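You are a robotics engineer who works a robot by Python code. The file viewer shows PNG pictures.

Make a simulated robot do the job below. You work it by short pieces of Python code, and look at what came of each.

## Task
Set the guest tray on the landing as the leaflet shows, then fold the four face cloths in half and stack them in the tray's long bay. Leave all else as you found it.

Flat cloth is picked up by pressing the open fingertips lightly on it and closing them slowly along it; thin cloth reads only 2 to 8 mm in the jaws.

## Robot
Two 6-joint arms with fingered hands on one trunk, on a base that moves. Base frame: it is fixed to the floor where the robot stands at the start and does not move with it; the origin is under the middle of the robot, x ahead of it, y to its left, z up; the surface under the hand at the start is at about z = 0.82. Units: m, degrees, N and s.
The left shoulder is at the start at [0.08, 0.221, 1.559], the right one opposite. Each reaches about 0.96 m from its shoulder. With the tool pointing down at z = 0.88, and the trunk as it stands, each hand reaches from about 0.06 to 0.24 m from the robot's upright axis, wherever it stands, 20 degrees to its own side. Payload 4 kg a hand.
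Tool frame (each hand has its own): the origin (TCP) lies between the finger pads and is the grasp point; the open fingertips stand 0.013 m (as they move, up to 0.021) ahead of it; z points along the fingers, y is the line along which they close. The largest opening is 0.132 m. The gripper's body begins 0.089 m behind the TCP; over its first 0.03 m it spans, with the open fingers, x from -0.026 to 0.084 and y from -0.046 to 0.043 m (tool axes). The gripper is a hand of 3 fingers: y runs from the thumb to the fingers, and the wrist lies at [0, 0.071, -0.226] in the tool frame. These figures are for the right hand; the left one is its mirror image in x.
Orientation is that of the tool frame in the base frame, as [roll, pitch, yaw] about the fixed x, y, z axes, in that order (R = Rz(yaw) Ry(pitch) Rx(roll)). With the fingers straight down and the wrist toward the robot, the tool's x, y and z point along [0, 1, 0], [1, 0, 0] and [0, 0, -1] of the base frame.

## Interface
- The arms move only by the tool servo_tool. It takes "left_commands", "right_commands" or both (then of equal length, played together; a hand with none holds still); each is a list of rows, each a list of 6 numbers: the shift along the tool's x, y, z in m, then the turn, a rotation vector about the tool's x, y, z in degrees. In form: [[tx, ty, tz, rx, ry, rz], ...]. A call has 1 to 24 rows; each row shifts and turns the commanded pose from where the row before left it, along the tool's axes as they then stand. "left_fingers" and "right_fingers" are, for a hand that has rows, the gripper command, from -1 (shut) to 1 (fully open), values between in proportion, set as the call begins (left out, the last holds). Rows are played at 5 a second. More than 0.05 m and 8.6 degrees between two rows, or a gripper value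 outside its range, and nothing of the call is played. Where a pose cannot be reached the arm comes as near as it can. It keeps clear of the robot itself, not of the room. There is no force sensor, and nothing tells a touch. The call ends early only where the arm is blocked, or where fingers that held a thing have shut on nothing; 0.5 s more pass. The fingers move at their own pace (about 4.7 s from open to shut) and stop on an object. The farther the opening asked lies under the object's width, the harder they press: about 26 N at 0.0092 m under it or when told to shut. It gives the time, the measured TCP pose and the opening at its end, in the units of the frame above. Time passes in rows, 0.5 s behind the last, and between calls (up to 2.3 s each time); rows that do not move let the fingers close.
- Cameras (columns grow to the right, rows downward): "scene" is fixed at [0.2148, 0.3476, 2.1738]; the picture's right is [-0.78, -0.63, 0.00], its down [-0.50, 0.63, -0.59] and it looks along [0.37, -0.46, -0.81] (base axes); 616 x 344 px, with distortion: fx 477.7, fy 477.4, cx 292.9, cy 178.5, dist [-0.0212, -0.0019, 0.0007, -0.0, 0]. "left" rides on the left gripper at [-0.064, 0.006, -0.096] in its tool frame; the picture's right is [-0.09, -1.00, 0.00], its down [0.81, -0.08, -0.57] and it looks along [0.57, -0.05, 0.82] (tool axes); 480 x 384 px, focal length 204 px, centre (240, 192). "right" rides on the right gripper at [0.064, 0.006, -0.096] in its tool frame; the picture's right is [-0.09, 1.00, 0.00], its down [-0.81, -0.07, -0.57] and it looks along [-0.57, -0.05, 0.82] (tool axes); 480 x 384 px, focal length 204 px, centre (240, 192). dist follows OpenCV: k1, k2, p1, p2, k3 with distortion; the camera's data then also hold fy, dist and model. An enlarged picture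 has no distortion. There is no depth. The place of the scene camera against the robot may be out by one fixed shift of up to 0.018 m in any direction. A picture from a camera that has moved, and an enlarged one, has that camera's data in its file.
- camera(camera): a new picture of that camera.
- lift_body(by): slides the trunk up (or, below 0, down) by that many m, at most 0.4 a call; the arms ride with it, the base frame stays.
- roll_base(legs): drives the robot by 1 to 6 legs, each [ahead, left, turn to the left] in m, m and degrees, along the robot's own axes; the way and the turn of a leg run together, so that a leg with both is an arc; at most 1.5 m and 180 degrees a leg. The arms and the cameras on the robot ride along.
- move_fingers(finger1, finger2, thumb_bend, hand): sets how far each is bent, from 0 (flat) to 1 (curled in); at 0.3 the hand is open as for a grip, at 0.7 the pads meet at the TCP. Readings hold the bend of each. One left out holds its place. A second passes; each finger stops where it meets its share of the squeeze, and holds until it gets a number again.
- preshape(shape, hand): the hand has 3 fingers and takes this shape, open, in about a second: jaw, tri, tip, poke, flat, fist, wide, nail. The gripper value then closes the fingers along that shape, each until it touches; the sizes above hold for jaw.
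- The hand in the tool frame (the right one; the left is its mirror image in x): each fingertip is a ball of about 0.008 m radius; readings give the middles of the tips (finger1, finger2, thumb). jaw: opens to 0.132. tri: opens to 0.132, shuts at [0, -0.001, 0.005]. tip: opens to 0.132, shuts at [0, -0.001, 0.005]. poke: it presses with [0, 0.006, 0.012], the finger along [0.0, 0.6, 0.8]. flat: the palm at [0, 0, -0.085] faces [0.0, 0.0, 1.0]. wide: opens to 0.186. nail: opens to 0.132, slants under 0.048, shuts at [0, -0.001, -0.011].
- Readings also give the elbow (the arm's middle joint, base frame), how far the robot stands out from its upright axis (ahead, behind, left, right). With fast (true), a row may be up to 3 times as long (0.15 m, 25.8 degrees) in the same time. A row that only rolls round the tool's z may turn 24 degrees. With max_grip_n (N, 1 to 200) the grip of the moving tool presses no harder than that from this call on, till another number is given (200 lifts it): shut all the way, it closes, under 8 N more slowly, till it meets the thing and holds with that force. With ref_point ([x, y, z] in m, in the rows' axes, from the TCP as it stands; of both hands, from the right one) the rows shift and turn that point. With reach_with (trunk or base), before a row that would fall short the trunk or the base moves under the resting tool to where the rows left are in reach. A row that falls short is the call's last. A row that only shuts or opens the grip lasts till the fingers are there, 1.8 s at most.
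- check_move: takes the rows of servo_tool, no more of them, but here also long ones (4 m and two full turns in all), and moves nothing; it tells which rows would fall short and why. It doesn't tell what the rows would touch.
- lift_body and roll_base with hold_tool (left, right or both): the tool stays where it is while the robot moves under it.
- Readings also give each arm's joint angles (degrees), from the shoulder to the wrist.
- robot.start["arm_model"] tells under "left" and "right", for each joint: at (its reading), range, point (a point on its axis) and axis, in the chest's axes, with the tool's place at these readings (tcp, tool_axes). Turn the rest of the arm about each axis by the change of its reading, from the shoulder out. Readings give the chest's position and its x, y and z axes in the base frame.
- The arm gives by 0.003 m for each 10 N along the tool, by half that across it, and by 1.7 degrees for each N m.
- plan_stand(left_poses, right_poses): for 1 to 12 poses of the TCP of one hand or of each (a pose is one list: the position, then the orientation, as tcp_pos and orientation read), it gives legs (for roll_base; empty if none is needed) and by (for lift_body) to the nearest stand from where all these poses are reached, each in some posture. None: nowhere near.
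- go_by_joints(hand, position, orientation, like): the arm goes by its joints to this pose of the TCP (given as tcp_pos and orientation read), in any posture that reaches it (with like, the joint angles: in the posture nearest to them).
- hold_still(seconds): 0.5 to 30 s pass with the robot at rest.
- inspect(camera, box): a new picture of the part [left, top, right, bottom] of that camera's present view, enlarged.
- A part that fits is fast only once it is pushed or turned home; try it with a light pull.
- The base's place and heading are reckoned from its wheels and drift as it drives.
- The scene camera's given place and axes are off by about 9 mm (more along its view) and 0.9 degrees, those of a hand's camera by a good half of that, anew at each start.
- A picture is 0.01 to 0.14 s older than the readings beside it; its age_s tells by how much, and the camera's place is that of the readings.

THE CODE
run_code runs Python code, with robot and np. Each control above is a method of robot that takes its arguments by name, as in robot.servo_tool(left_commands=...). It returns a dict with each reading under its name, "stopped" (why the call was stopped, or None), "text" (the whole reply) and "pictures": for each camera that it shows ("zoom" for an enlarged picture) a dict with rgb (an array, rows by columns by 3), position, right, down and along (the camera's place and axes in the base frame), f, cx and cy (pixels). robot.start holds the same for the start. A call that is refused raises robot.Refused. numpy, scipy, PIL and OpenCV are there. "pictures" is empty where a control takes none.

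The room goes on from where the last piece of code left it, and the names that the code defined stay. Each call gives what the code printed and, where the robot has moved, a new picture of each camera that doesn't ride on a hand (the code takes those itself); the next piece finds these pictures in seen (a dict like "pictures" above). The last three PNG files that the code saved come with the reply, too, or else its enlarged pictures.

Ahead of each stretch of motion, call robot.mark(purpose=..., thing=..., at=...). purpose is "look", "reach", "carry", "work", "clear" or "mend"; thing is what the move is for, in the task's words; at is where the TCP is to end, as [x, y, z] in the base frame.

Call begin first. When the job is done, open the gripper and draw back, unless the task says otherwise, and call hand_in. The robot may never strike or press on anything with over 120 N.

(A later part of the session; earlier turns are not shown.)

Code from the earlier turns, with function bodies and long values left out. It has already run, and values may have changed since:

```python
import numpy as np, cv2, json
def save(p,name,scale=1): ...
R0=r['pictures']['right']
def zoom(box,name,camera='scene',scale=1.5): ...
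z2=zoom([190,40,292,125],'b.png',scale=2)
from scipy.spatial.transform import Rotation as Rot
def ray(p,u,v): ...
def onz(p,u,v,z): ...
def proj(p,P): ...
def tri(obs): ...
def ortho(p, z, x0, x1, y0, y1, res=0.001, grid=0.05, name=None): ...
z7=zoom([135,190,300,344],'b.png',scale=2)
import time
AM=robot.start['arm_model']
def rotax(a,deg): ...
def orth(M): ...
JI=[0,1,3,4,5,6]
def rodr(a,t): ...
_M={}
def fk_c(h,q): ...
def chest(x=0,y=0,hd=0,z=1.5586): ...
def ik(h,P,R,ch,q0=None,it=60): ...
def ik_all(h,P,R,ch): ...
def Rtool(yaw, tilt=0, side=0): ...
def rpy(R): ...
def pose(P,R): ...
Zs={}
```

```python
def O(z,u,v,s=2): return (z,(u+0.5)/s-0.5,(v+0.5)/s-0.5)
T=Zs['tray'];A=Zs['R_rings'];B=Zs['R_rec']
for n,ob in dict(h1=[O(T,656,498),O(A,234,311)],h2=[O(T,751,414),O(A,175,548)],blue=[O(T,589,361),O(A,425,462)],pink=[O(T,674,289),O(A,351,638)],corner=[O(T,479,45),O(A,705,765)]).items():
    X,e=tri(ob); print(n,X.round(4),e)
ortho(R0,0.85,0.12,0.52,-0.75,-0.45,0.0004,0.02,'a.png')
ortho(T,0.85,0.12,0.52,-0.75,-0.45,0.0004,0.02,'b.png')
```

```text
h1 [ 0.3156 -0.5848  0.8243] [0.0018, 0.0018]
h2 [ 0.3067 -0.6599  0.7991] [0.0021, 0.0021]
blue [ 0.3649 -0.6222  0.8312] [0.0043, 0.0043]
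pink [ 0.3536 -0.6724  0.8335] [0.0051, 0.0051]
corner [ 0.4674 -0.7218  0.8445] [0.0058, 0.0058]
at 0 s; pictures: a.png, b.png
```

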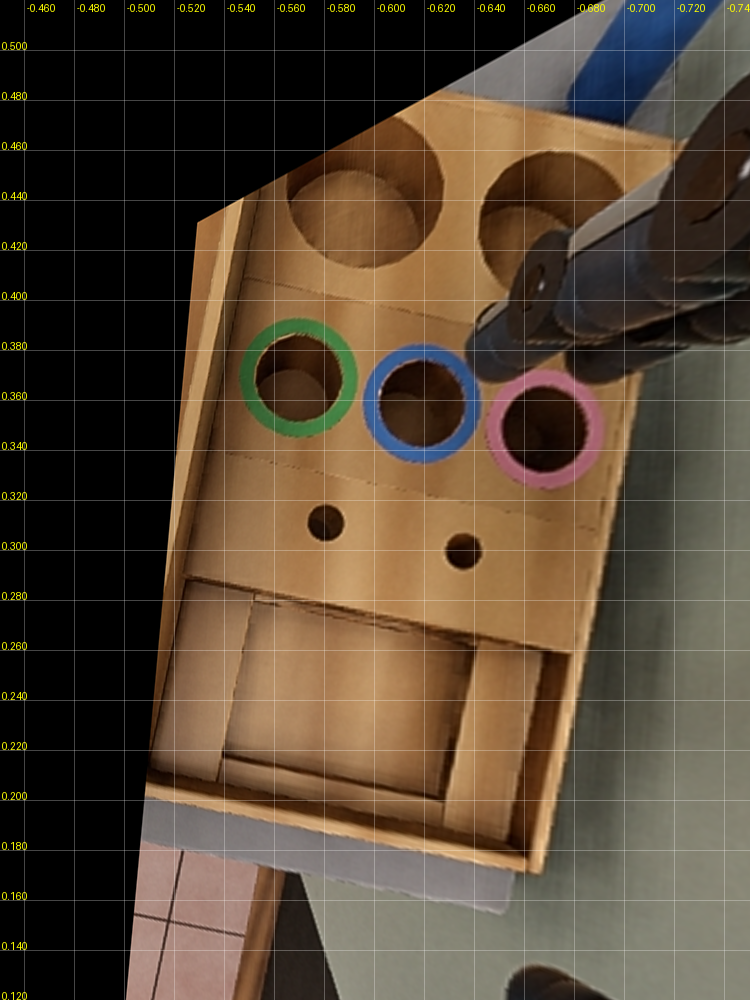

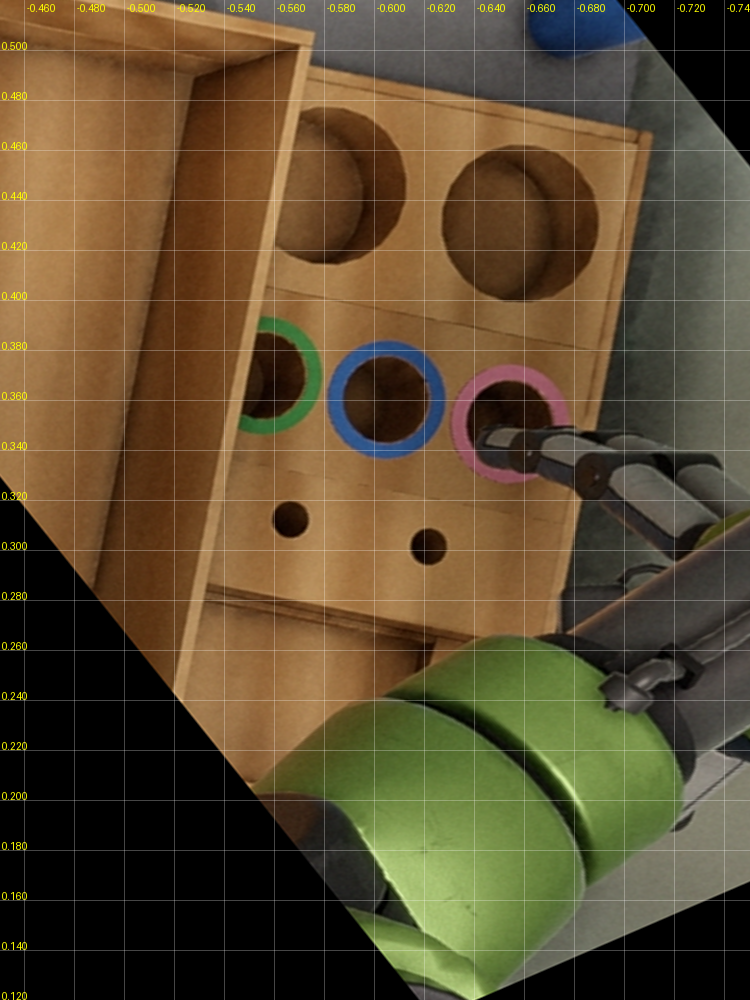

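```python
TH=-11.2
U=np.array([np.cos(np.radians(TH)),np.sin(np.radians(TH)),0]);V=np.array([-U[1],U[0],0]);Zv=np.array([0,0,1.])
def W(u,v,z): return u*U+v*V+z*Zv
def Tb(P): P=np.asarray(P,float); return np.stack([P@U,P@V,P[...,2]],-1)
def RT(yawT,tilt=0,side=0): return Rtool(yawT+TH,tilt,side)
def chT(u,v,hdT,z): p=W(u,v,0); return chest(p[0],p[1],hdT+TH,z)
def armpts(h,q,ch):
    p,R,pts,axs=fk_c(h,q); c,Rc=ch; return pts@Rc.T+c,Rc@p+c
keys={'cupA':(0.885,0.205,0.885,-100,0,12),'cupB':(0.88,0.07,0.885,-110,0,12),'green':(0.88,-0.02,0.88,-110,0,12),'pink':(0.81,-0.42,0.88,-150,0,12),'blue':(0.645,-0.60,0.88,175,0,12),
'brush':(0.875,-0.32,0.93,-140,0,0),'brushup':(0.875,-0.32,1.0,-140,0,0),'dish':(0.885,-0.115,0.835,121,0,0),'dishb':(0.885,-0.115,0.835,-59,0,0),'soap':(0.885,-0.24,0.83,100,0,0),'lid':(0.72,-0.38,0.84,-150,0,0),
'well2':(0.551,-0.577,0.89,175,0,12),'well2up':(0.551,-0.577,0.98,175,0,12),'well1':(0.551,-0.499,0.89,175,0,12),'ring':(0.472,-0.588,0.885,175,0,12),'hole':(0.417,-0.565,0.93,175,0,0),'hole135':(0.417,-0.565,0.93,145,0,0),
'rec':(0.346,-0.54,0.845,90,0,0),'recb':(0.346,-0.54,0.845,-90,0,0),'recl':(0.346,-0.54,0.87,150,0,0)}
for zc in (1.36,):
  ch=chT(0.06,-0.11,-36,zc)
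  for k,a in keys.items():
    s=ik_all('left',W(*a[:3]),RT(*a[3:]),ch)
    print(k,[x.round(0).astype(int).tolist() for x in s],Tb(armpts('left',s[0],ch)[0][2]).round(2) if s else '')
```

```text
cupA [[48, 34, 68, -34, -77, -107], [48, 34, 68, 146, 77, 73]] [0.49 0.07 1.07]
cupB [[36, 29, 76, -34, -81, -107], [36, 29, 76, 146, 81, 73]] [0.47 0.02 1.05]
green [[27, 30, 73, -37, -85, -99], [27, 30, 73, 143, 85, 81]] [ 0.47 -0.02  1.06]
pink [[-7, 47, 45, -37, -71, -97], [-7, 47, 45, 143, 71, 83]] [ 0.47 -0.18  1.13]
blue [[-24, 51, 37, -31, -58, -111], [-24, 51, 37, 149, 58, 69]] [ 0.41 -0.25  1.15]
brush [[2, 61, 26, -39, -78, -100], [2, 61, 26, 141, 78, 80]] [ 0.54 -0.17  1.21]
brushup [[2, 59, 41, -38, -88, -108], [2, 59, 41, 142, 88, 72]] [ 0.54 -0.17  1.2 ]
dish [[29, 37, 56, -147, 69, -57], [29, 37, 56, 33, -69, 123]] [ 0.51 -0.01  1.08]
dishb [] 
soap [[19, 52, 27, -141, 64, -76], [19, 52, 27, 39, -64, 104]] [ 0.56 -0.07  1.16]
lid [[-11, 36, 58, -39, -85, -102], [-11, 36, 58, 141, 85, 78]] [ 0.43 -0.16  1.08]
well2 [[-31, 36, 66, -31, -74, -112], [-31, 36, 66, 149, 74, 68]] [ 0.35 -0.21  1.08]
well2up [[-31, 39, 76, -30, -85, -119], [-31, 39, 76, 150, 85, 61]] [ 0.36 -0.22  1.09]
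well1 [[-28, 24, 86, -28, -79, -119], [-28, 24, 86, 152, 79, 61]] [ 0.34 -0.15  1.03]
ring [[-39, 33, 70, -34, -79, -106], [-39, 33, 70, 146, 79, 74]] [ 0.32 -0.21  1.07]
hole [[-45, 36, 73, -39, -96, -113], [-45, 36, 73, 141, 96, 67]] [ 0.29 -0.23  1.08]
hole135 [[-43, 31, 82, -27, -83, -140], [-43, 31, 82, 153, 83, 40]] [ 0.3  -0.2   1.06]
rec [[-43, 19, 86, 7, -66, 169]] [ 0.28 -0.13  1.02]
recb [] 
recl [[-51, 24, 82, -33, -83, -126], [-51, 24, 82, 147, 83, 54]] [ 0.27 -0.17  1.03]
at 0 s; pictures: none, as the robot has not moved
```

```python
from scipy.spatial.transform import Slerp
from scipy.interpolate import CubicSpline, PchipInterpolator
ST={'r':robot.start}
def upd(r): 
    if 'left_tcp_pos' in r: ST['r']=r
    return r
def meas(h,r=None):
    r=r or ST['r']; return np.array(r[h+'_tcp_pos']),Rot.from_euler('xyz',r[h+'_orientation'],degrees=True).as_matrix()
def qof(h): return np.array(ST['r'][h+'_joint angles'])[JI]
def chnow():
    r=ST['r']; return np.array(r['chest position']),orth(np.array(r['chest axes']).T)
def dense(start,wps,blend=0.03):
    # polyline through the waypoints with rounded corners; returns dense poses
    Ps=[np.array(start[0],float)]+[np.array(w[0],float) for w in wps]; Rs=[start[1]]+[w[1] for w in wps]
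    seg=[max(np.linalg.norm(Ps[i+1]-Ps[i]),Rot.from_matrix(Rs[i].T@Rs[i+1]).magnitude()*0.333,1e-5) for i in range(len(wps))]
    s=np.r_[0,np.cumsum(seg)]; sl=Slerp(s,Rot.from_matrix(Rs)); n=400; t=np.linspace(0,s[-1],n)
    P=np.stack([np.interp(t,s,[p[k] for p in Ps]) for k in range(3)],1)
    for i in range(1,len(Ps)-1):
        b=min(blend,0.45*seg[i-1],0.45*seg[i]); m=np.abs(t-s[i])<b
        A=np.array([np.interp(s[i]-b,s,[p[k] for p in Ps]) for k in range(3)]);C=np.array([np.interp(s[i]+b,s,[p[k] for p in Ps]) for k in range(3)])
        a=((t[m]-s[i]+b)/(2*b))[:,None]; P[m]=(1-a)**2*A+2*a*(1-a)*Ps[i]+a*a*C
    return t,P,sl
def ease(n):
    if n<=3: return np.arange(1,n+1)/n
    w=np.ones(n); w[0]=w[-1]=0.45
    if n>=7: w[1]=w[-2]=0.85
    return np.cumsum(w)/w.sum()
def nrows(L,step):
    for n in range(1,60):
        if np.diff(np.r_[0,ease(n)]).max()*L<=step+1e-9: return n
    return 60
def sample(d,n):
    t,P,sl=d; tt=np.minimum(ease(n)*t[-1],t[-1])
    return [(np.array([np.interp(x,t,P[:,k]) for k in range(3)]),sl(x).as_matrix()) for x in tt]
def torows(start,poses):
    p,R=start; rows=[]
    for P2,R2 in poses:
        rows.append([float(x) for x in np.r_[R.T@(P2-p),np.degrees(Rot.from_matrix(R.T@R2).as_rotvec())]]); p,R=P2,R2
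    return rows
def simulate(h,poses,q=None,ch=None,verbose=True):
    q=qof(h) if q is None else np.array(q,float); ch=ch or chnow(); out=[];worst=0;mx=0
    for P,R in poses:
        q2,e=ik(h,P,R,ch,q); mx=max(mx,np.abs(q2-q).max()); q=q2; worst=max(worst,e); out.append(q)
    out=np.array(out); pts=np.array([Tb(armpts(h,x,ch)[0]) for x in out])
    if verbose: print(h,'ik err %.4f max dq %.0f'%(worst,mx),'qend',out[-1].round(0),'qmin',out.min(0).round(0),'qmax',out.max(0).round(0),'elbow zmin %.2f vmin %.2f wrist vmin %.3f'%(pts[:,2,2].min(),pts[:,2,1].min(),pts[:,4,1].min()))
    return out,worst
CMD={h:meas(h) for h in('left','right')}
def sync(*hs):
    for h in hs or('left','right'): CMD[h]=meas(h)
def report(r,hs=('left','right')):
    for h in hs:
        p,R=meas(h,r); e=Tb(p)-Tb(CMD[h][0]); a=np.degrees(Rot.from_matrix(CMD[h][1].T@R).magnitude())
        print(h,'T',Tb(p).round(4),'err mm',(e*1000).round(1),'deg %.2f'%a,'w',r[h+'_grip_width'],'q',np.array(r[h+'_joint angles'])[JI].round(0))
    print('stopped',r['stopped'],'clock',r['clock'],'chest z',r['chest position'][2])
def move(left=None,right=None,step=0.045,blend=0.03,n=None,dry=False,pre=0,post=0,**kw):
    ds={h:dense(CMD[h],w,blend) for h,w in(('left',left),('right',right)) if w}
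    n=n or max(nrows(d[0][-1],step) for d in ds.values())
    ps={h:[CMD[h]]*pre+sample(d,n) for h,d in ds.items()}
    ps={h:p+[p[-1]]*post for h,p in ps.items()}
    return play(ps,dry=dry,**kw)
def play(ps,dry=False,**kw):
    args={h+'_commands':torows(CMD[h],p) for h,p in ps.items()}
    n=len(next(iter(ps.values())))
    if dry:
        print('rows',n)
        for h,p in ps.items(): simulate(h,p)
        if n<=24: print(robot.check_move(**args)['text'])
        return ps
    for h,p in ps.items():
        _,e=simulate(h,p,verbose=False)
        if e>0.004 and not kw.pop('force',False): simulate(h,p); raise RuntimeError('path not reachable')
    kw.pop('force',None)
    k=int(np.ceil(n/24)); m=int(np.ceil(n/k))
    for i in range(k):
        r=upd(robot.servo_tool(**{a:v[i*m:(i+1)*m] for a,v in args.items()},**kw))
        if r['stopped']: print(r['text']); break
    for h,p in ps.items(): CMD[h]=p[-1]
    report(r,tuple(ps)); ST['last']=r
    if r['stopped']: sync(*ps)
    return r
PICS=[]
def snap(cam,name=None,scale=2,box=None):
    r=robot.camera(camera=cam) if box is None else robot.inspect(camera=cam,box=[int(b) for b in box])
    p=dict(r['pictures'][cam if box is None else 'zoom']); p['cam']=cam; p['clock']=ST['r']['clock']; p['odo']=ST['r']['robot x, y, heading']
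    if cam!='scene': p['tool']=meas(cam)
    p['id']=len(PICS); PICS.append(p)
    if name: save(p,name,scale)
    return p
L0=snap('left');R0=snap('right');S0=snap('scene')
# door frame on the right wall
o,d=ray(S0,540,332); t=(-0.64-o@V)/(d@V); print('door frame',Tb(o+t*d))
o,d=ray(R0,65,134); t=(-0.64-o@V)/(d@V); print('wall end',Tb(o+t*d))
Lw=(W(0.66,0.12,1.10),RT(-95,0,12)); Rpark=(W(0.13,-0.50,0.96),RT(85))
move(left=[Lw],right=[(W(0.30,-0.52,0.97),RT(30)),Rpark],dry=True)
for f in (0,0.25,0.5,0.75,1):
    ch=chT(0.055*f,-0.11*f,11.2-47.2*f,1.5586)
    print(f,[s.round(0).tolist() for s in ik_all('left',*Lw,ch)][:1],[s.round(0).tolist() for s in ik_all('right',*Rpark,ch)][:1])
ch=chT(0.055,-0.11,-36,1.36)
print([s.round(0).tolist() for s in ik_all('left',*Lw,ch)],[s.round(0).tolist() for s in ik_all('right',*Rpark,ch)])
```

```text
door frame [ 0.00226964 -0.64        0.50208699]
wall end [ 0.05965776 -0.64        0.66891067]
rows 16
left ik err 0.7278 max dq 182 qend [-25.  69.  14. -43. -79. 172.] qmin [ -25.   66.    2. -161. -115.  -10.] qmax [-15.  79.  27.   8. -78. 172.] elbow zmin 1.44 vmin 0.15 wrist vmin 0.068
right ik err 0.0000 max dq 11 qend [  98.  -24.  117.   -7.  -54. -169.] qmin [  57.  -24.   81.  -41. -111. -169.] qmax [ 98.  11. 117.  -7. -54. -67.] elbow zmin 1.18 vmin -0.28 wrist vmin -0.524
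left hand would fall short: row 5, 7, 9, 11, 12, 13, 14 (row 5: joint 3 at its end (1 is at the shoulder); short by 0.004 m and 7.0 degrees; another posture of the arm reaches the last pose; with reach_with the robot looks for a place from which the rows are in reach)
left fingertips at the last pose, as now bent (base frame): [[0.637, -0.077, 1.094], [0.659, -0.083, 1.099], [0.69, 0.063, 1.097]]
right fingertips at the last pose, as now bent (base frame): [[0.038, -0.44, 0.956], [0.061, -0.447, 0.956], [0.008, -0.587, 0.957]]
0 [[-29.0, 37.0, 66.0, -42.0, -98.0, -81.0]] [[98.0, -24.0, 117.0, -7.0, -54.0, -170.0]]
0.25 [[-15.0, 25.0, 85.0, -43.0, -103.0, -88.0]] [[76.0, -31.0, 122.0, -15.0, -54.0, -157.0]]
0.5 [[1.0, 15.0, 100.0, -43.0, -104.0, -95.0]] [[49.0, -34.0, 124.0, -25.0, -57.0, -139.0]]
0.75 [[20.0, 7.0, 111.0, -41.0, -102.0, -101.0]] [[21.0, -35.0, 124.0, -33.0, -65.0, -122.0]]
1 [[41.0, 1.0, 119.0, -38.0, -98.0, -109.0]] [[-4.0, -32.0, 123.0, -37.0, -73.0, -112.0]]
[] []
at 0 s; pictures: scene
```

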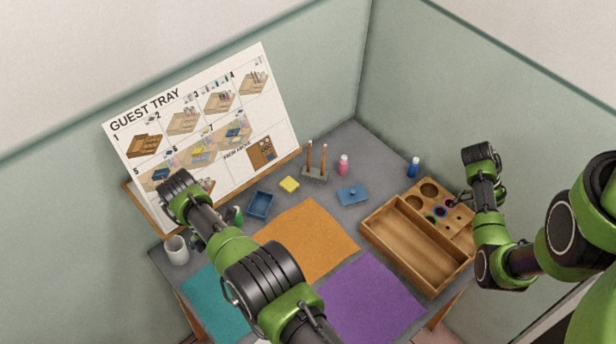

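```python
def fkw(h,q,ch=None):
    c,Rc=ch or chnow(); p,R,_,_=fk_c(h,q); return Rc@p+c,Rc@R
def jwps(h,goal,k=12,q0=None,ch=None,lead=None):
    ch=ch or chnow(); q0=qof(h) if q0 is None else q0
    sols=ik_all(h,*goal,ch); q1=min(sols,key=lambda s:np.abs(s-q0).sum())
    lead=np.ones(6) if lead is None else np.array(lead,float)
    return [fkw(h,q0+(q1-q0)*(1-(1-a)**lead),ch) for a in np.linspace(0,1,k+1)[1:-1]]+[goal]
Lw=(W(0.74,0.17,1.19),RT(-100,0,12)); Rpark=(W(0.15,-0.50,1.10),RT(80,0,0))
for f in (0,0.25,0.5,0.75,1):
    ch=chT(0.055*f,-0.11*f,11.2-47.2*f,1.5586)
    a=ik_all('left',*Lw,ch);b=ik_all('right',*Rpark,ch)
    print(f,[s.round(0).tolist() for s in a][:1],[s.round(0).tolist() for s in b][:1], Tb(armpts('right',b[0],ch)[0][2]).round(2) if b else '')
wl=jwps('left',Lw); wr=jwps('right',Rpark)
print([Tb(w[0]).round(2).tolist() for w in wl]); print([Tb(w[0]).round(2).tolist() for w in wr])
move(left=wl,right=wr,dry=True);
```

```text
0 [[-22.0, 52.0, 54.0, -40.0, -93.0, -92.0]] [[91.0, -19.0, 138.0, -13.0, -81.0, -163.0]] [ 0.11 -0.12  1.19]
0.25 [[-8.0, 39.0, 77.0, -40.0, -100.0, -101.0]] [[68.0, -26.0, 142.0, -20.0, -82.0, -152.0]] [ 0.05 -0.13  1.2 ]
0.5 [[9.0, 30.0, 93.0, -40.0, -103.0, -108.0]] [[42.0, -29.0, 144.0, -28.0, -86.0, -139.0]] [-0.03 -0.17  1.21]
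0.75 [[27.0, 23.0, 105.0, -38.0, -103.0, -115.0]] [[15.0, -29.0, 144.0, -34.0, -93.0, -128.0]] [-0.09 -0.22  1.21]
1 [[47.0, 19.0, 112.0, -34.0, -101.0, -123.0]] [[-7.0, -25.0, 142.0, -38.0, -100.0, -121.0]] [-0.12 -0.28  1.2 ]
[[0.68, 0.17, 1.13], [0.7, 0.17, 1.13], [0.71, 0.16, 1.13], [0.73, 0.16, 1.14], [0.74, 0.15, 1.14], [0.74, 0.15, 1.15], [0.75, 0.15, 1.15], [0.75, 0.15, 1.16], [0.75, 0.15, 1.16], [0.75, 0.15, 1.17], [0.74, 0.16, 1.18], [0.74, 0.17, 1.19]]
[[0.36, -0.54, 0.95], [0.34, -0.54, 0.96], [0.33, -0.54, 0.96], [0.31, -0.53, 0.97], [0.29, -0.53, 0.99], [0.28, -0.52, 1.0], [0.26, -0.52, 1.01], [0.23, -0.52, 1.03], [0.21, -0.51, 1.04], [0.19, -0.51, 1.06], [0.17, -0.5, 1.08], [0.15, -0.5, 1.1]]
rows 17
left ik err 0.7691 max dq 202 qend [-20.  82.   2. -43. -72. 172.] qmin [ -22.   67.    2. -134. -115.  -30.] qmax [-11.  84.  36.   9. -72. 172.] elbow zmin 1.44 vmin 0.16 wrist vmin 0.097
right ik err 0.0000 max dq 6 qend [  91.  -19.  138.  -13.  -81. -162.] qmin [  58.  -19.   80.  -35. -110. -162.] qmax [ 91.  11. 138. -13. -81. -67.] elbow zmin 1.18 vmin -0.28 wrist vmin -0.534
left hand would fall short: row 7, 10, 12, 14, 15, 17 (row 7: joint 3 at its end (1 is at the shoulder); short by 0.008 m and 8.0 degrees; another posture of the arm reaches the last pose; with reach_with the robot looks for a place from which the rows are in reach)
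left fingertips at the last pose, as now bent (base frame): [[0.719, -0.041, 1.184], [0.741, -0.049, 1.189], [0.783, 0.094, 1.188]]
right fingertips at the last pose, as now bent (base frame): [[0.064, -0.445, 1.096], [0.087, -0.454, 1.096], [0.022, -0.589, 1.097]]
at 0 s; pictures: scene
```

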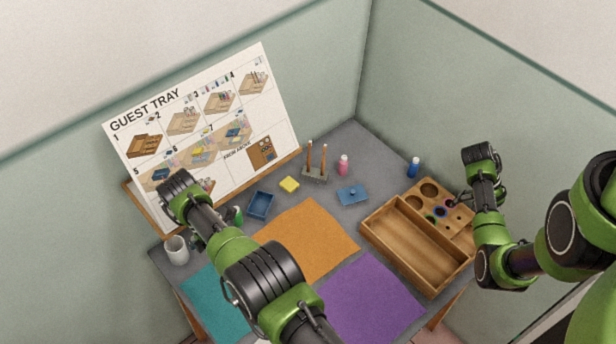

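```python
def mark(purpose,thing,P): robot.mark(purpose=purpose,thing=thing,at=[round(float(x),3) for x in P])
mark('clear','guest tray',Rpark[0])
move(right=[Rpark])
R1=snap('right','b.png')
mark('reach','cup',Lw[0])
r=upd(robot.go_by_joints(hand='left',position=Lw[0].tolist(),orientation=rpy(Lw[1]),like=[-22,52,0,54,-40,-93,-92]))
CMD['left']=Lw; report(r)
L1=snap('left','a.png'); S1=snap('scene')
```

```text
right T [ 0.149  -0.4995  1.1009] err mm [-1.   0.5  0.9] deg 0.10 w 0.132 q [  92.  -19.  138.  -12.  -81. -163.]
stopped None clock 3.5 chest z 1.5586
left T [0.741  0.1705 1.1895] err mm [ 1.   0.5 -0.5] deg 0.25 w 0.1314 q [-22.  51.  55. -40. -94. -92.]
right T [ 0.149  -0.4995  1.1008] err mm [-1.   0.5  0.8] deg 0.14 w 0.132 q [  92.  -19.  138.  -12.  -81. -163.]
stopped None clock 7.0 chest z 1.559
at 7 s; pictures: scene, b.png, a.png
```

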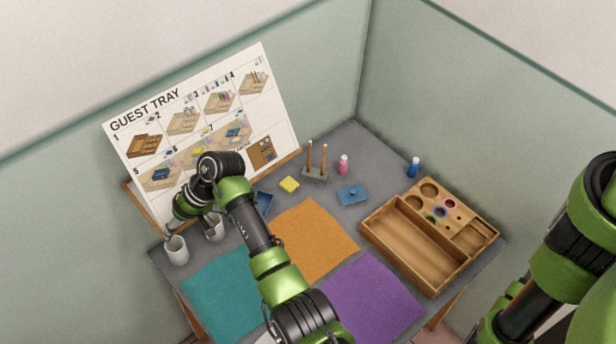

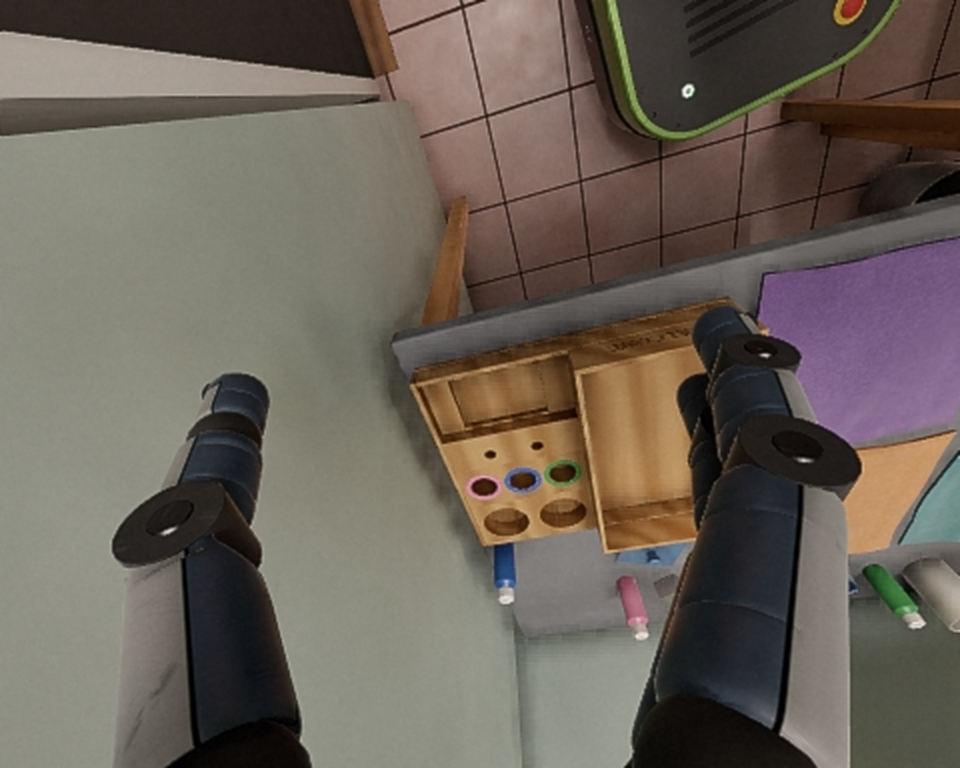

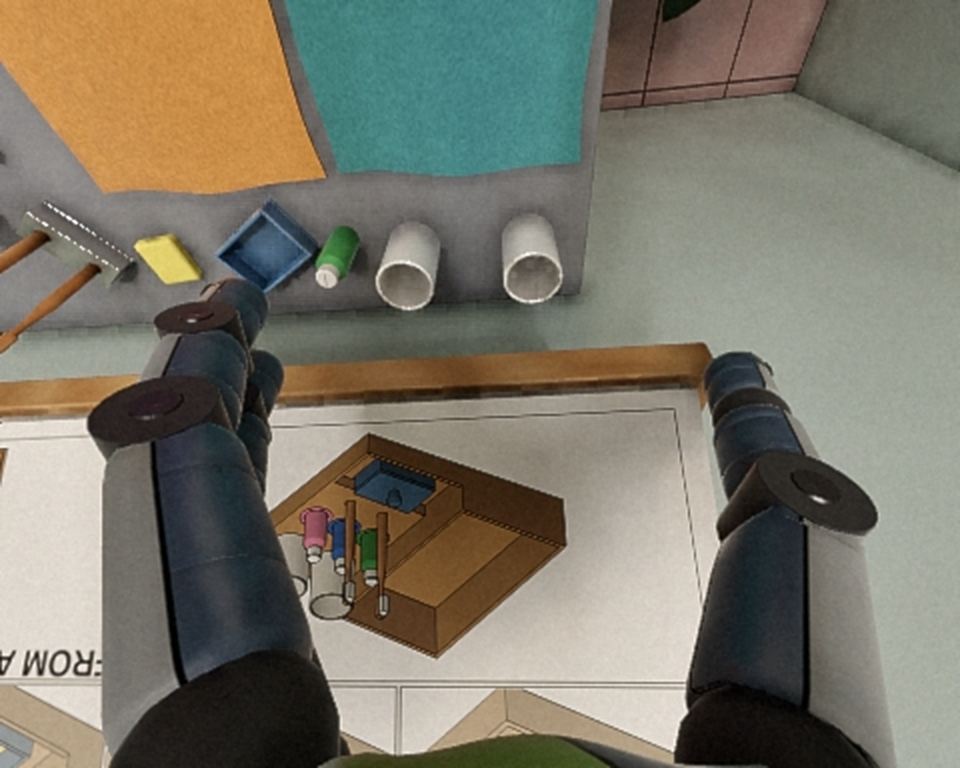

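```python
def hires(cam,k=3,box=None,name=None):
    base=snap(cam); H,Wd=base['rgb'].shape[:2]
    box=box or [0,0,Wd,H]; tw,th=Wd/k,H/k
    ow,oh=int((box[2]-box[0])*k),int((box[3]-box[1])*k)
    out=dict(base); out.pop('dist',None); out.pop('fy',None); out['f']=base['f']*k
    out['cx']=(base['cx']-box[0])*k; out['cy']=(base['cy']-box[1])*k
    acc=np.zeros((oh,ow,3),np.float32); wt=np.zeros((oh,ow),np.float32)
    nx=max(1,int(np.ceil((box[2]-box[0]-tw)/(tw*0.85)))+1); ny=max(1,int(np.ceil((box[3]-box[1]-th)/(th*0.85)))+1)
    for x0 in np.linspace(box[0],max(box[0],box[2]-tw),nx):
        for y0 in np.linspace(box[1],max(box[1],box[3]-th),ny):
            z=robot.inspect(camera=cam,box=[int(x0),int(y0),min(Wd,int(x0+tw)),min(H,int(y0+th))])['pictures']['zoom']
            s=out['f']/z['f']
            # pixel centres at +0.5
            M=np.array([[s,0,out['cx']-0.5-s*(z['cx']-0.5)],[0,s,out['cy']-0.5-s*(z['cy']-0.5)]])
            h,w=z['rgb'].shape[:2]; wy=np.minimum(np.arange(h)+1,h-np.arange(h)); wx=np.minimum(np.arange(w)+1,w-np.arange(w)); w2=np.minimum(np.minimum.outer(wy,wx),40).astype(np.float32)**2
            a=cv2.warpAffine(z['rgb'].astype(np.float32),M,(ow,oh),flags=cv2.INTER_CUBIC,borderMode=cv2.BORDER_REPLICATE); b=cv2.warpAffine(w2,M,(ow,oh))
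            acc+=a*b[...,None]; wt+=b
    out['rgb']=np.clip(acc/np.maximum(wt,1e-6)[...,None],0,255).astype(np.uint8); out['cx']-=0.5; out['cy']-=0.5
    out['id']=len(PICS); PICS.append(out)
    if name: save(out,name)
    return out
t0=time.time()
HL1=hires('left',3,name='a.png'); HR1=hires('right',3,name='b.png'); HS1=hires('scene',4,box=[110,110,520,344],name='c.png')
print(time.time()-t0)
for n,(u,v) in dict(legL=(785,110),legR=(458,200),legW=(825,130)).items(): print(n,Tb(onz(R1,u/2,v/2,0)).round(3))
for z in(0.15,0.25,0.3): print(z,[onz(R1,u/2,v/2,z).round(2).tolist() for u,v in((590,0),(620,110),(670,140),(760,108),(860,55),(900,5))])
```

```text
20.25558042526245
legL [0.308 0.228 0.   ]
legR [ 0.292 -0.601  0.   ]
legW [0.379 0.33  0.   ]
0.15 [[-0.05, -0.24, 0.15], [0.14, -0.23, 0.15], [0.25, -0.15, 0.15], [0.27, 0.03, 0.15], [0.27, 0.22, 0.15], [0.22, 0.29, 0.15]]
0.25 [[-0.05, -0.26, 0.25], [0.13, -0.26, 0.25], [0.22, -0.18, 0.25], [0.25, -0.02, 0.25], [0.24, 0.15, 0.25], [0.2, 0.21, 0.25]]
0.3 [[-0.04, -0.27, 0.3], [0.12, -0.27, 0.3], [0.21, -0.2, 0.3], [0.23, -0.04, 0.3], [0.23, 0.12, 0.3], [0.19, 0.18, 0.3]]
at 7 s; pictures: a.png, b.png, c.png
```

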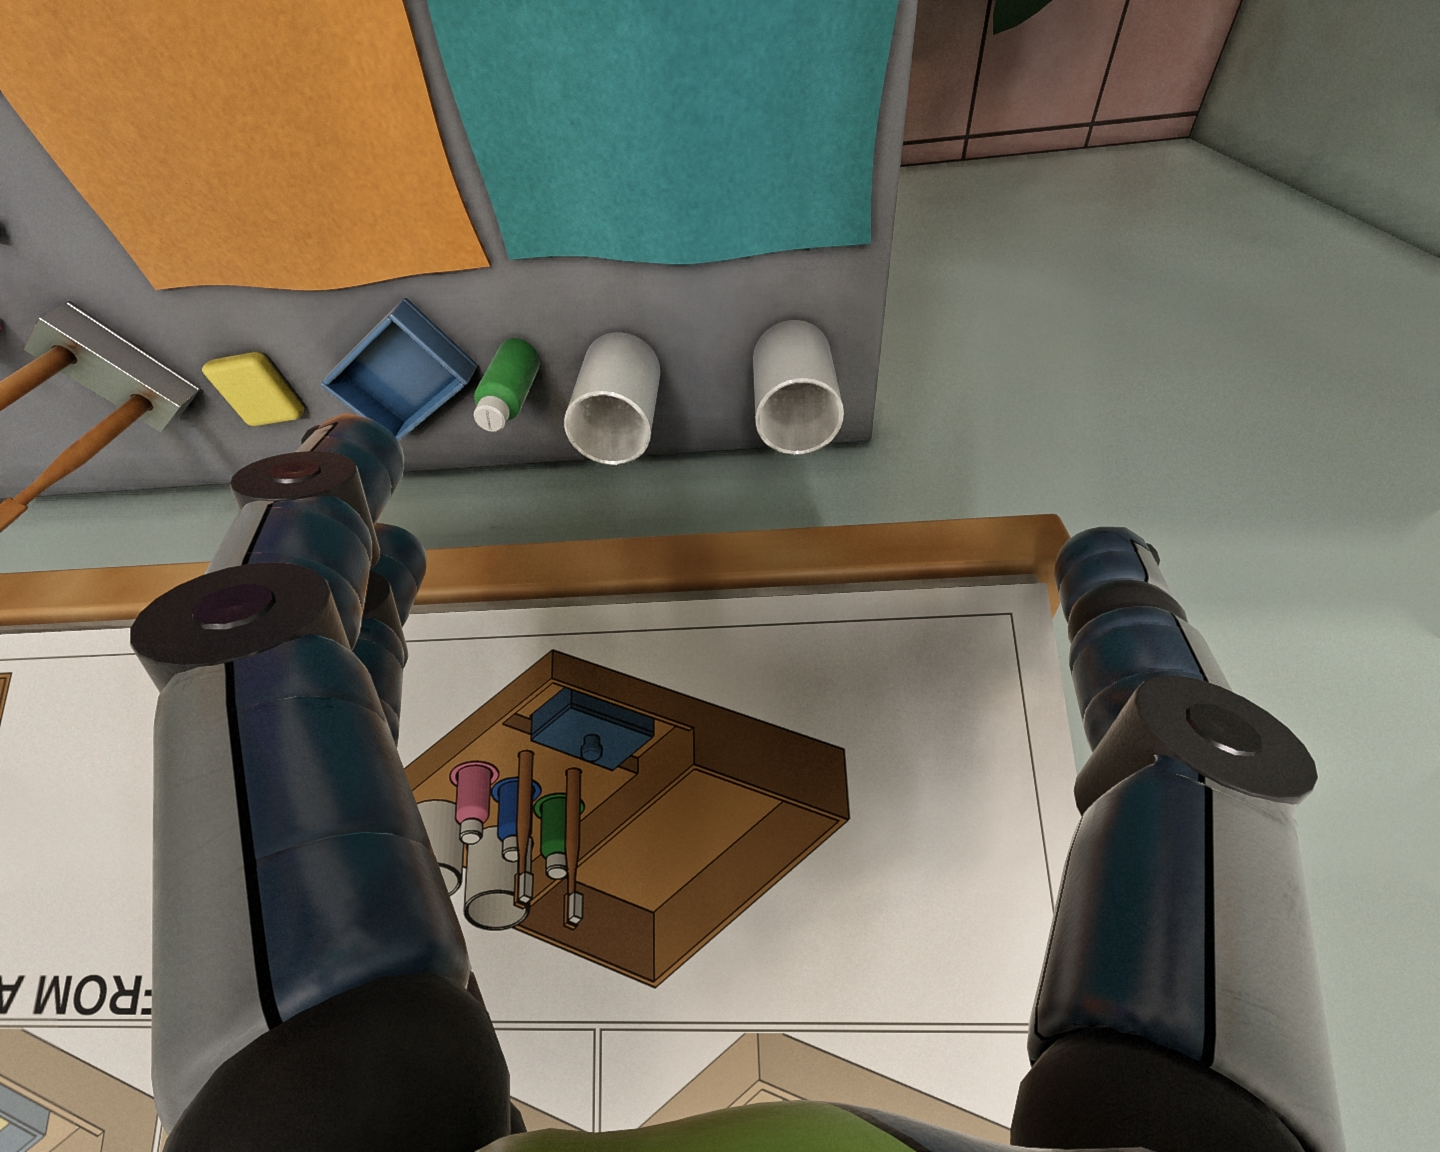

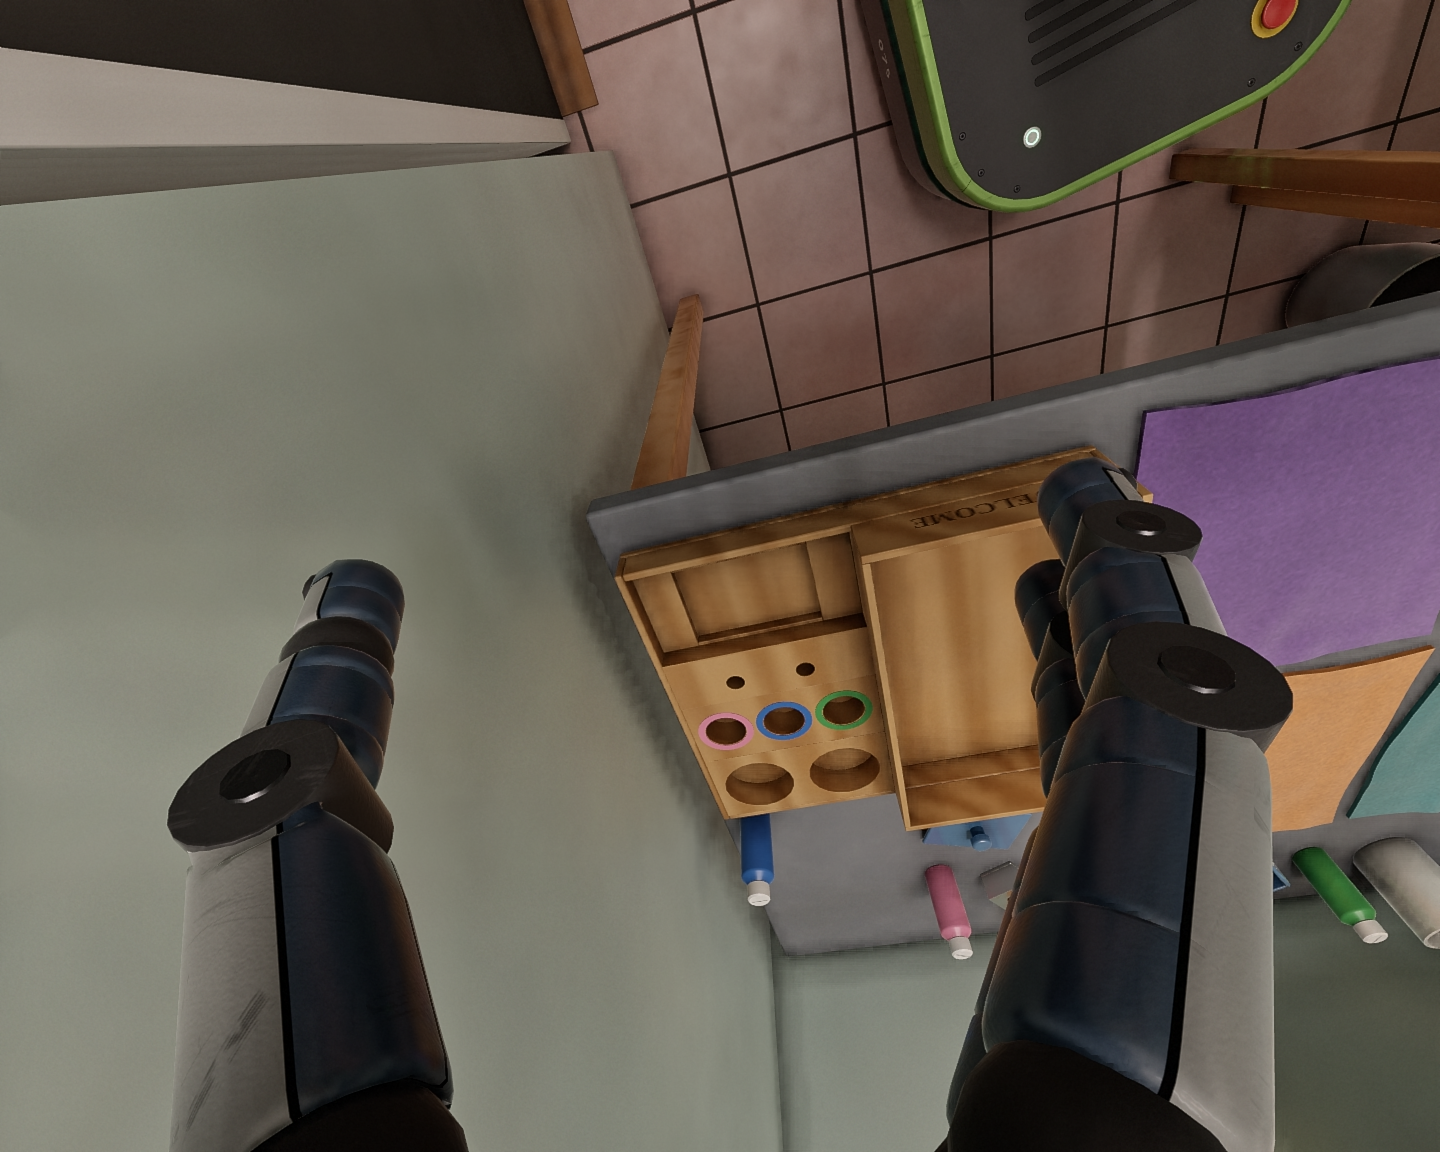

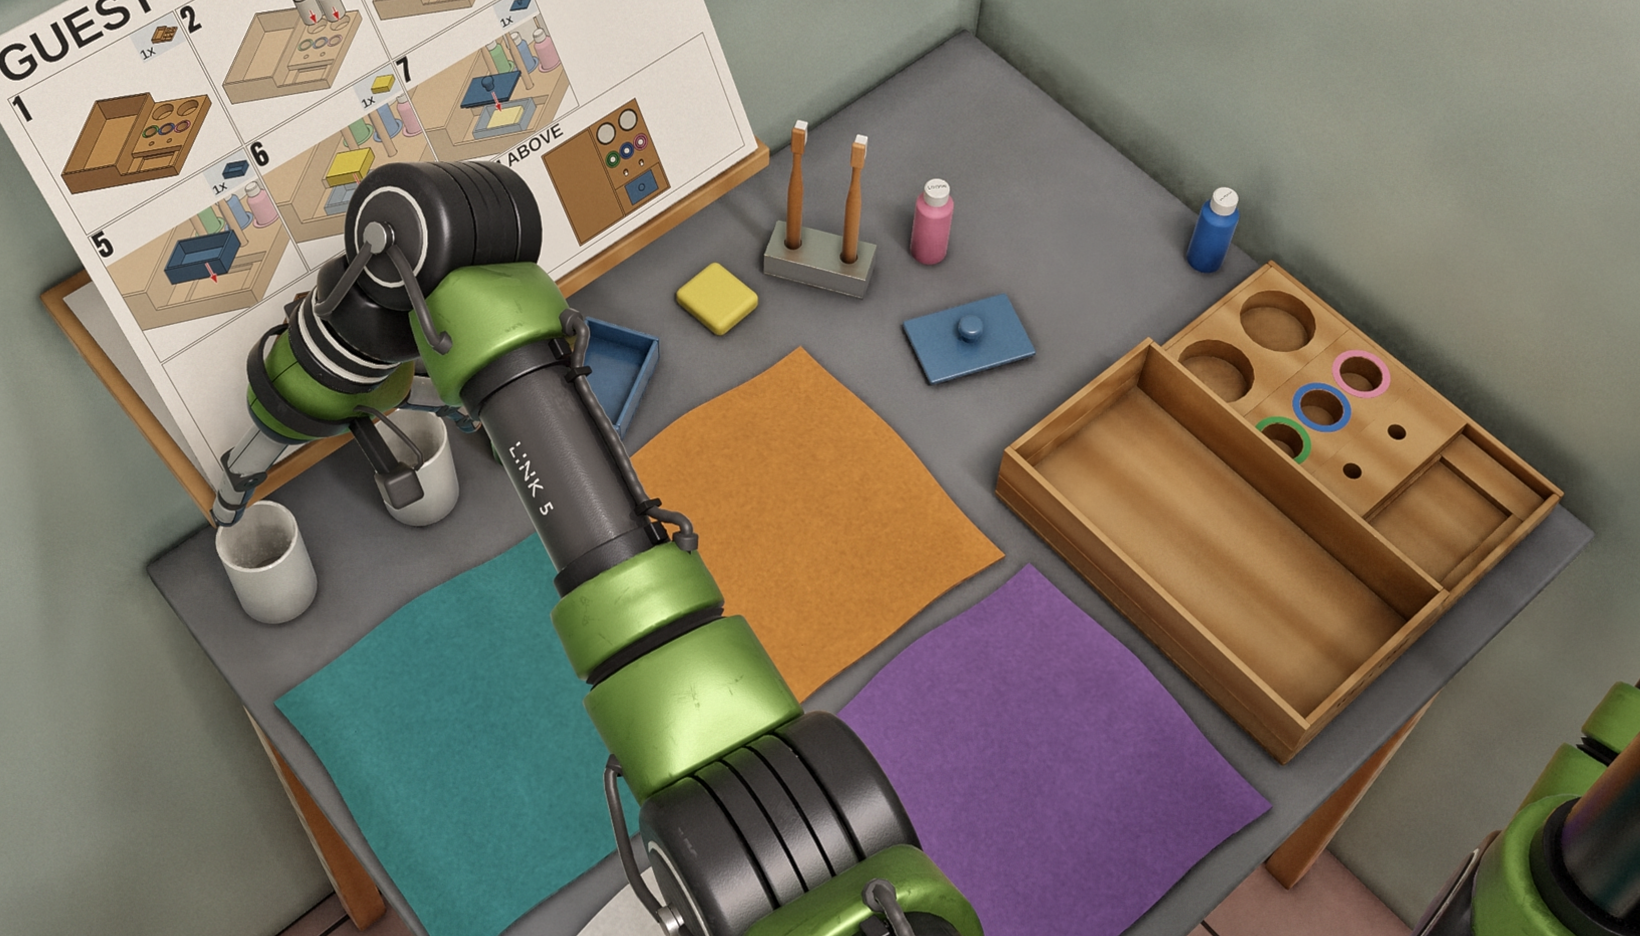

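```python
def show(n,ob):
    X,e=tri(ob); print(n,Tb(X).round(4),e); return X
show('ledge bottom',[(HL1,1057,514),O(z7,378,234)])
show('ledge top',[(HL1,1047,572),O(z7,372,218)])
show('leaflet corner',[(HL1,1043,584),O(z7,385,199)])
show('teal FL',[(HL1,871,243),(HS1,275,703)])
show('orange FR',[(HL1,157,289),(HS1,801,347)])
show('table BL',[(HL1,871,441),(HS1,147,568)])
show('cupA rim',[(HL1,799,416),(HS1,257,535)])
for z in (0.95,1.0,1.05): print(z,Tb(onz(HS1,768,147,z)).round(3),Tb(onz(HS1,42,297,z)).round(3))
X=tri([(HL1,1043,584),O(z7,385,199)])[0]
for n,(u,v) in dict(topL=(103,122),topR=(262,42)).items():
    o,d=ray(S1,u,v); 
    for zz in(1.3,1.35,1.4): print(n,Tb(o+d*(zz-o[2])/d[2]).round(3))
```

```text
ledge bottom [0.7781 0.2605 1.1404] [0.0011, 0.0011]
ledge top [0.7847 0.2575 1.1522] [0.0042, 0.0042]
leaflet corner [0.7791 0.2492 1.165 ] [0.0012, 0.0012]
teal FL [0.8249 0.2639 0.7981] [0.0012, 0.0012]
orange FR [ 0.8029 -0.2493  0.8262] [0.0031, 0.0031]
table BL [0.995  0.2805 0.7928] [0.0009, 0.0009]
cupA rim [0.9139 0.2082 0.874 ] [0.0005, 0.0005]
0.95 [ 0.908 -0.302  0.95 ] [1.159 0.235 0.95 ]
1.0 [ 0.877 -0.274  1.   ] [1.118 0.241 1.   ]
1.05 [ 0.846 -0.246  1.05 ] [1.076 0.248 1.05 ]
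topL [1.071 0.221 1.3  ]
topL [1.017 0.23  1.35 ]
topL [0.964 0.239 1.4  ]
topR [ 1.061 -0.274  1.3  ]
topR [ 1.009 -0.237  1.35 ]
topR [ 0.956 -0.199  1.4  ]
at 7 s; pictures: none, as the robot has not moved
```

```python
z=robot.inspect(camera='scene',box=[190,40,292,125])['pictures']['zoom']
g=lambda p:cv2.cvtColor(p['rgb'],cv2.COLOR_RGB2GRAY).astype(np.float32)
print('leaflet shift px',cv2.phaseCorrelate(g(z2)[:250,100:520],g(z)[:250,100:520]))
for n,(u,v) in dict(BL=(871,441),B2=(560,462),B3=(100,492),left=(903,150)).items(): print(n,Tb(onz(HL1,u,v,0.82)).round(3))
print('wall foot',Tb(onz(HL1,910,165,0)).round(3),Tb(onz(HL1,1190,138,0)).round(3))
print('scene table BL',Tb(onz(HS1,147,568,0.82)).round(3),'BR',Tb(onz(HS1,965,30,0.82)).round(3),'FR',Tb(onz(HS1,1594,535,0.82)).round(3))
print('right wall foot',Tb(onz(HR1,612,152,0)).round(3),Tb(onz(HR1,665,315,0)).round(3),'frame',Tb(onz(HR1,572,145,0)).round(3),Tb(onz(HR1,565,118,0)).round(3), 'table FR',Tb(onz(HR1,588,516,0.82)).round(3))
for zz in(1.12,1.14,1.16,1.18): print(zz,'L bottom edge',Tb(onz(HL1,1057,514,zz)).round(3),Tb(onz(HL1,10,573,zz)).round(3),'S back',Tb(onz(HS1,42,297,zz)).round(3),'S right top',Tb(onz(HS1,768,147,zz)).round(3),'S right bot',Tb(onz(HS1,770,165,zz)).round(3),'S left bot',Tb(onz(*O(z7,378,234),zz)).round(3))
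print(Tb(HL1['position']))
ortho(HL1,0.82,0.7,1.03,-0.55,0.15,0.0006,0.05,'a.png')
```

```text
leaflet shift px ((0.0025263514313564883, -0.006207787788071073), 0.9610723712356002)
BL [0.977 0.275 0.82 ]
B2 [ 0.981 -0.003  0.82 ]
B3 [ 0.985 -0.461  0.82 ]
left [0.764 0.274 0.82 ]
wall foot [0.977 0.461 0.   ] [0.975 0.927 0.   ]
scene table BL [0.977 0.283 0.82 ] BR [ 0.978 -0.616  0.82 ] FR [ 0.259 -0.615  0.82 ]
right wall foot [ 0.049 -0.652  0.   ] [ 0.306 -0.647  0.   ] frame [ 0.023 -0.71   0.   ] [-0.012 -0.707  0.   ] table FR [ 0.269 -0.628  0.82 ]
1.12 L bottom edge [0.798 0.273 1.12 ] [ 0.803 -0.102  1.12 ] S back [1.018 0.256 1.12 ] S right top [ 0.802 -0.207  1.12 ] S right bot [ 0.788 -0.197  1.12 ] S left bot [0.789 0.259 1.12 ]
1.14 L bottom edge [0.78  0.261 1.14 ] [ 0.784 -0.065  1.14 ] S back [1.002 0.258 1.14 ] S right top [ 0.789 -0.195  1.14 ] S right bot [ 0.776 -0.186  1.14 ] S left bot [0.777 0.261 1.14 ]
1.16 L bottom edge [0.761 0.248 1.16 ] [ 0.765 -0.028  1.16 ] S back [0.985 0.261 1.16 ] S right top [ 0.777 -0.184  1.16 ] S right bot [ 0.764 -0.175  1.16 ] S left bot [0.765 0.263 1.16 ]
1.18 L bottom edge [0.743 0.236 1.18 ] [0.746 0.01  1.18 ] S back [0.968 0.263 1.18 ] S right top [ 0.764 -0.173  1.18 ] S right bot [ 0.751 -0.164  1.18 ] S left bot [0.753 0.266 1.18 ]
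[0.65982511 0.17937691 1.271     ]
at 7 s; pictures: a.png
```

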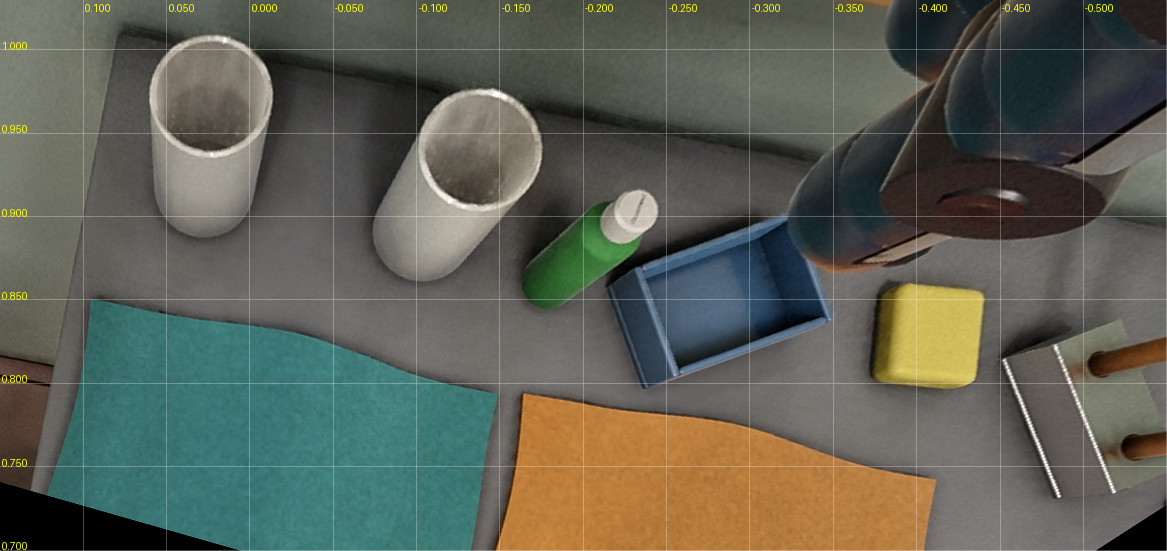

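```python
keys={'Lw2':(0.68,0.17,0.96,-105,0,30),'cupA':(0.895,0.205,0.875,-110,0,30),'cupB':(0.89,0.072,0.875,-110,0,30),'mid':(0.65,0.0,0.96,-130,0,30),'mid2':(0.58,-0.3,0.99,-160,0,30),
'brush':(0.875,-0.32,0.93,-140,0,0),'brushup':(0.875,-0.32,1.02,-140,0,0),'dish':(0.881,-0.1,0.838,121,0,-20),'dishmid':(0.6,-0.2,0.93,110,0,-20),'dishmid2':(0.36,-0.40,0.94,95,0,-20),'soap':(0.885,-0.24,0.83,100,0,-20),'lid':(0.72,-0.38,0.84,-150,0,0),
'well2':(0.551,-0.577,0.88,178,0,30),'well1up':(0.551,-0.499,0.98,178,0,30),'ring':(0.472,-0.487,0.885,178,0,30),'hole':(0.417,-0.565,0.93,175,0,0),'holeup':(0.417,-0.51,1.03,175,0,0),
'rec':(0.346,-0.54,0.845,90,0,-20),'recup':(0.346,-0.54,0.93,90,0,-20),'recl':(0.346,-0.54,0.87,175,0,0)}
for st in ((0.055,-0.11,-36,1.39),):
  ch=chT(*st)
  for k,a in keys.items():
    s=ik_all('left',W(*a[:3]),RT(*a[3:]),ch)
    print(k,[x.round(0).astype(int).tolist() for x in s],Tb(armpts('left',s[0],ch)[0][[2,4]]).round(2).tolist() if s else '')
Lw2=(W(0.68,0.17,1.14),RT(-105,0,30))
for f in (0,0.25,0.5,0.75,1):
    ch=chT(0.055*f,-0.11*f,11.2-47.2*f,1.5586)
    print(f,[s.round(0).tolist() for s in ik_all('left',*Lw2,ch)][:1])
```

```text
Lw2 [[56, -4, 125, -19, -76, -117], [56, -4, 125, 161, 76, 63]] [[0.26, 0.02, 1.01], [0.55, 0.13, 1.16]]
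cupA [[53, 25, 72, -21, -53, -110], [53, 25, 72, 159, 53, 70]] [[0.44, 0.08, 1.07], [0.76, 0.18, 1.07]]
cupB [[39, 20, 79, -31, -61, -96], [39, 20, 79, 149, 61, 84]] [[0.42, 0.03, 1.05], [0.76, 0.04, 1.07]]
mid [[35, -13, 133, -15, -74, -120]] [[0.2, 0.02, 1.02], [0.52, 0.02, 1.16]]
mid2 [[-11, -1, 127, -26, -84, -110], [-11, -1, 127, 154, 84, 70]] [[0.27, -0.0, 1.01], [0.47, -0.22, 1.19]]
brush [] 
brushup [[2, 61, 36, -38, -85, -107], [2, 61, 36, 142, 85, 73]] [[0.54, -0.17, 1.24], [0.82, -0.37, 1.25]]
dish [[25, 25, 68, -158, 55, -62], [25, 25, 68, 22, -55, 118]] [[0.44, -0.02, 1.07], [0.78, -0.08, 1.05]]
dishmid [[0, -7, 125, 9, -75, 139]] [[0.24, 0.03, 1.01], [0.5, -0.16, 1.14]]
dishmid2 [[-50, 1, 119, -16, -79, 171], [-50, 1, 119, 164, 78, -9]] [[0.25, -0.02, 1.02], [0.28, -0.34, 1.15]]
soap [[15, 35, 51, -148, 53, -79], [15, 35, 51, 32, -53, 101]] [[0.48, -0.07, 1.1], [0.8, -0.18, 1.04]]
lid [[-11, 37, 51, -40, -80, -99], [-11, 37, 51, 140, 80, 81]] [[0.43, -0.17, 1.12], [0.66, -0.42, 1.07]]
well2 [[-28, 25, 73, -28, -57, -100], [-28, 25, 73, 152, 57, 80]] [[0.33, -0.15, 1.07], [0.48, -0.46, 1.08]]
well1up [[-24, 18, 101, -21, -75, -114], [-24, 18, 101, 159, 75, 66]] [[0.32, -0.11, 1.04], [0.48, -0.38, 1.18]]
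ring [[-32, 7, 99, -28, -66, -100], [-32, 7, 99, 152, 66, 80]] [[0.28, -0.06, 1.02], [0.41, -0.37, 1.08]]
hole [[-45, 35, 69, -38, -92, -110], [-45, 35, 69, 142, 92, 70]] [[0.29, -0.22, 1.11], [0.35, -0.56, 1.16]]
holeup [[-44, 32, 93, -40, -107, -124], [-44, 32, 93, 140, 107, 56]] [[0.29, -0.21, 1.09], [0.35, -0.5, 1.26]]
rec [[-52, 17, 81, 164, 58, -6]] [[0.26, -0.13, 1.04], [0.27, -0.47, 1.06]]
recup [[-52, 19, 93, -15, -70, 170]] [[0.26, -0.14, 1.05], [0.27, -0.47, 1.14]]
recl [[-51, 28, 71, -40, -92, -102], [-51, 28, 71, 140, 92, 78]] [[0.26, -0.19, 1.08], [0.28, -0.53, 1.1]]
0 [[-22.0, 26.0, 87.0, -38.0, -82.0, -88.0]]
0.25 [[-7.0, 16.0, 102.0, -36.0, -84.0, -94.0]]
0.5 [[11.0, 7.0, 113.0, -33.0, -84.0, -100.0]]
0.75 [[32.0, 0.0, 122.0, -27.0, -81.0, -107.0]]
1 [[56.0, -4.0, 126.0, -18.0, -78.0, -117.0]]
at 7 s; pictures: none, as the robot has not moved
```

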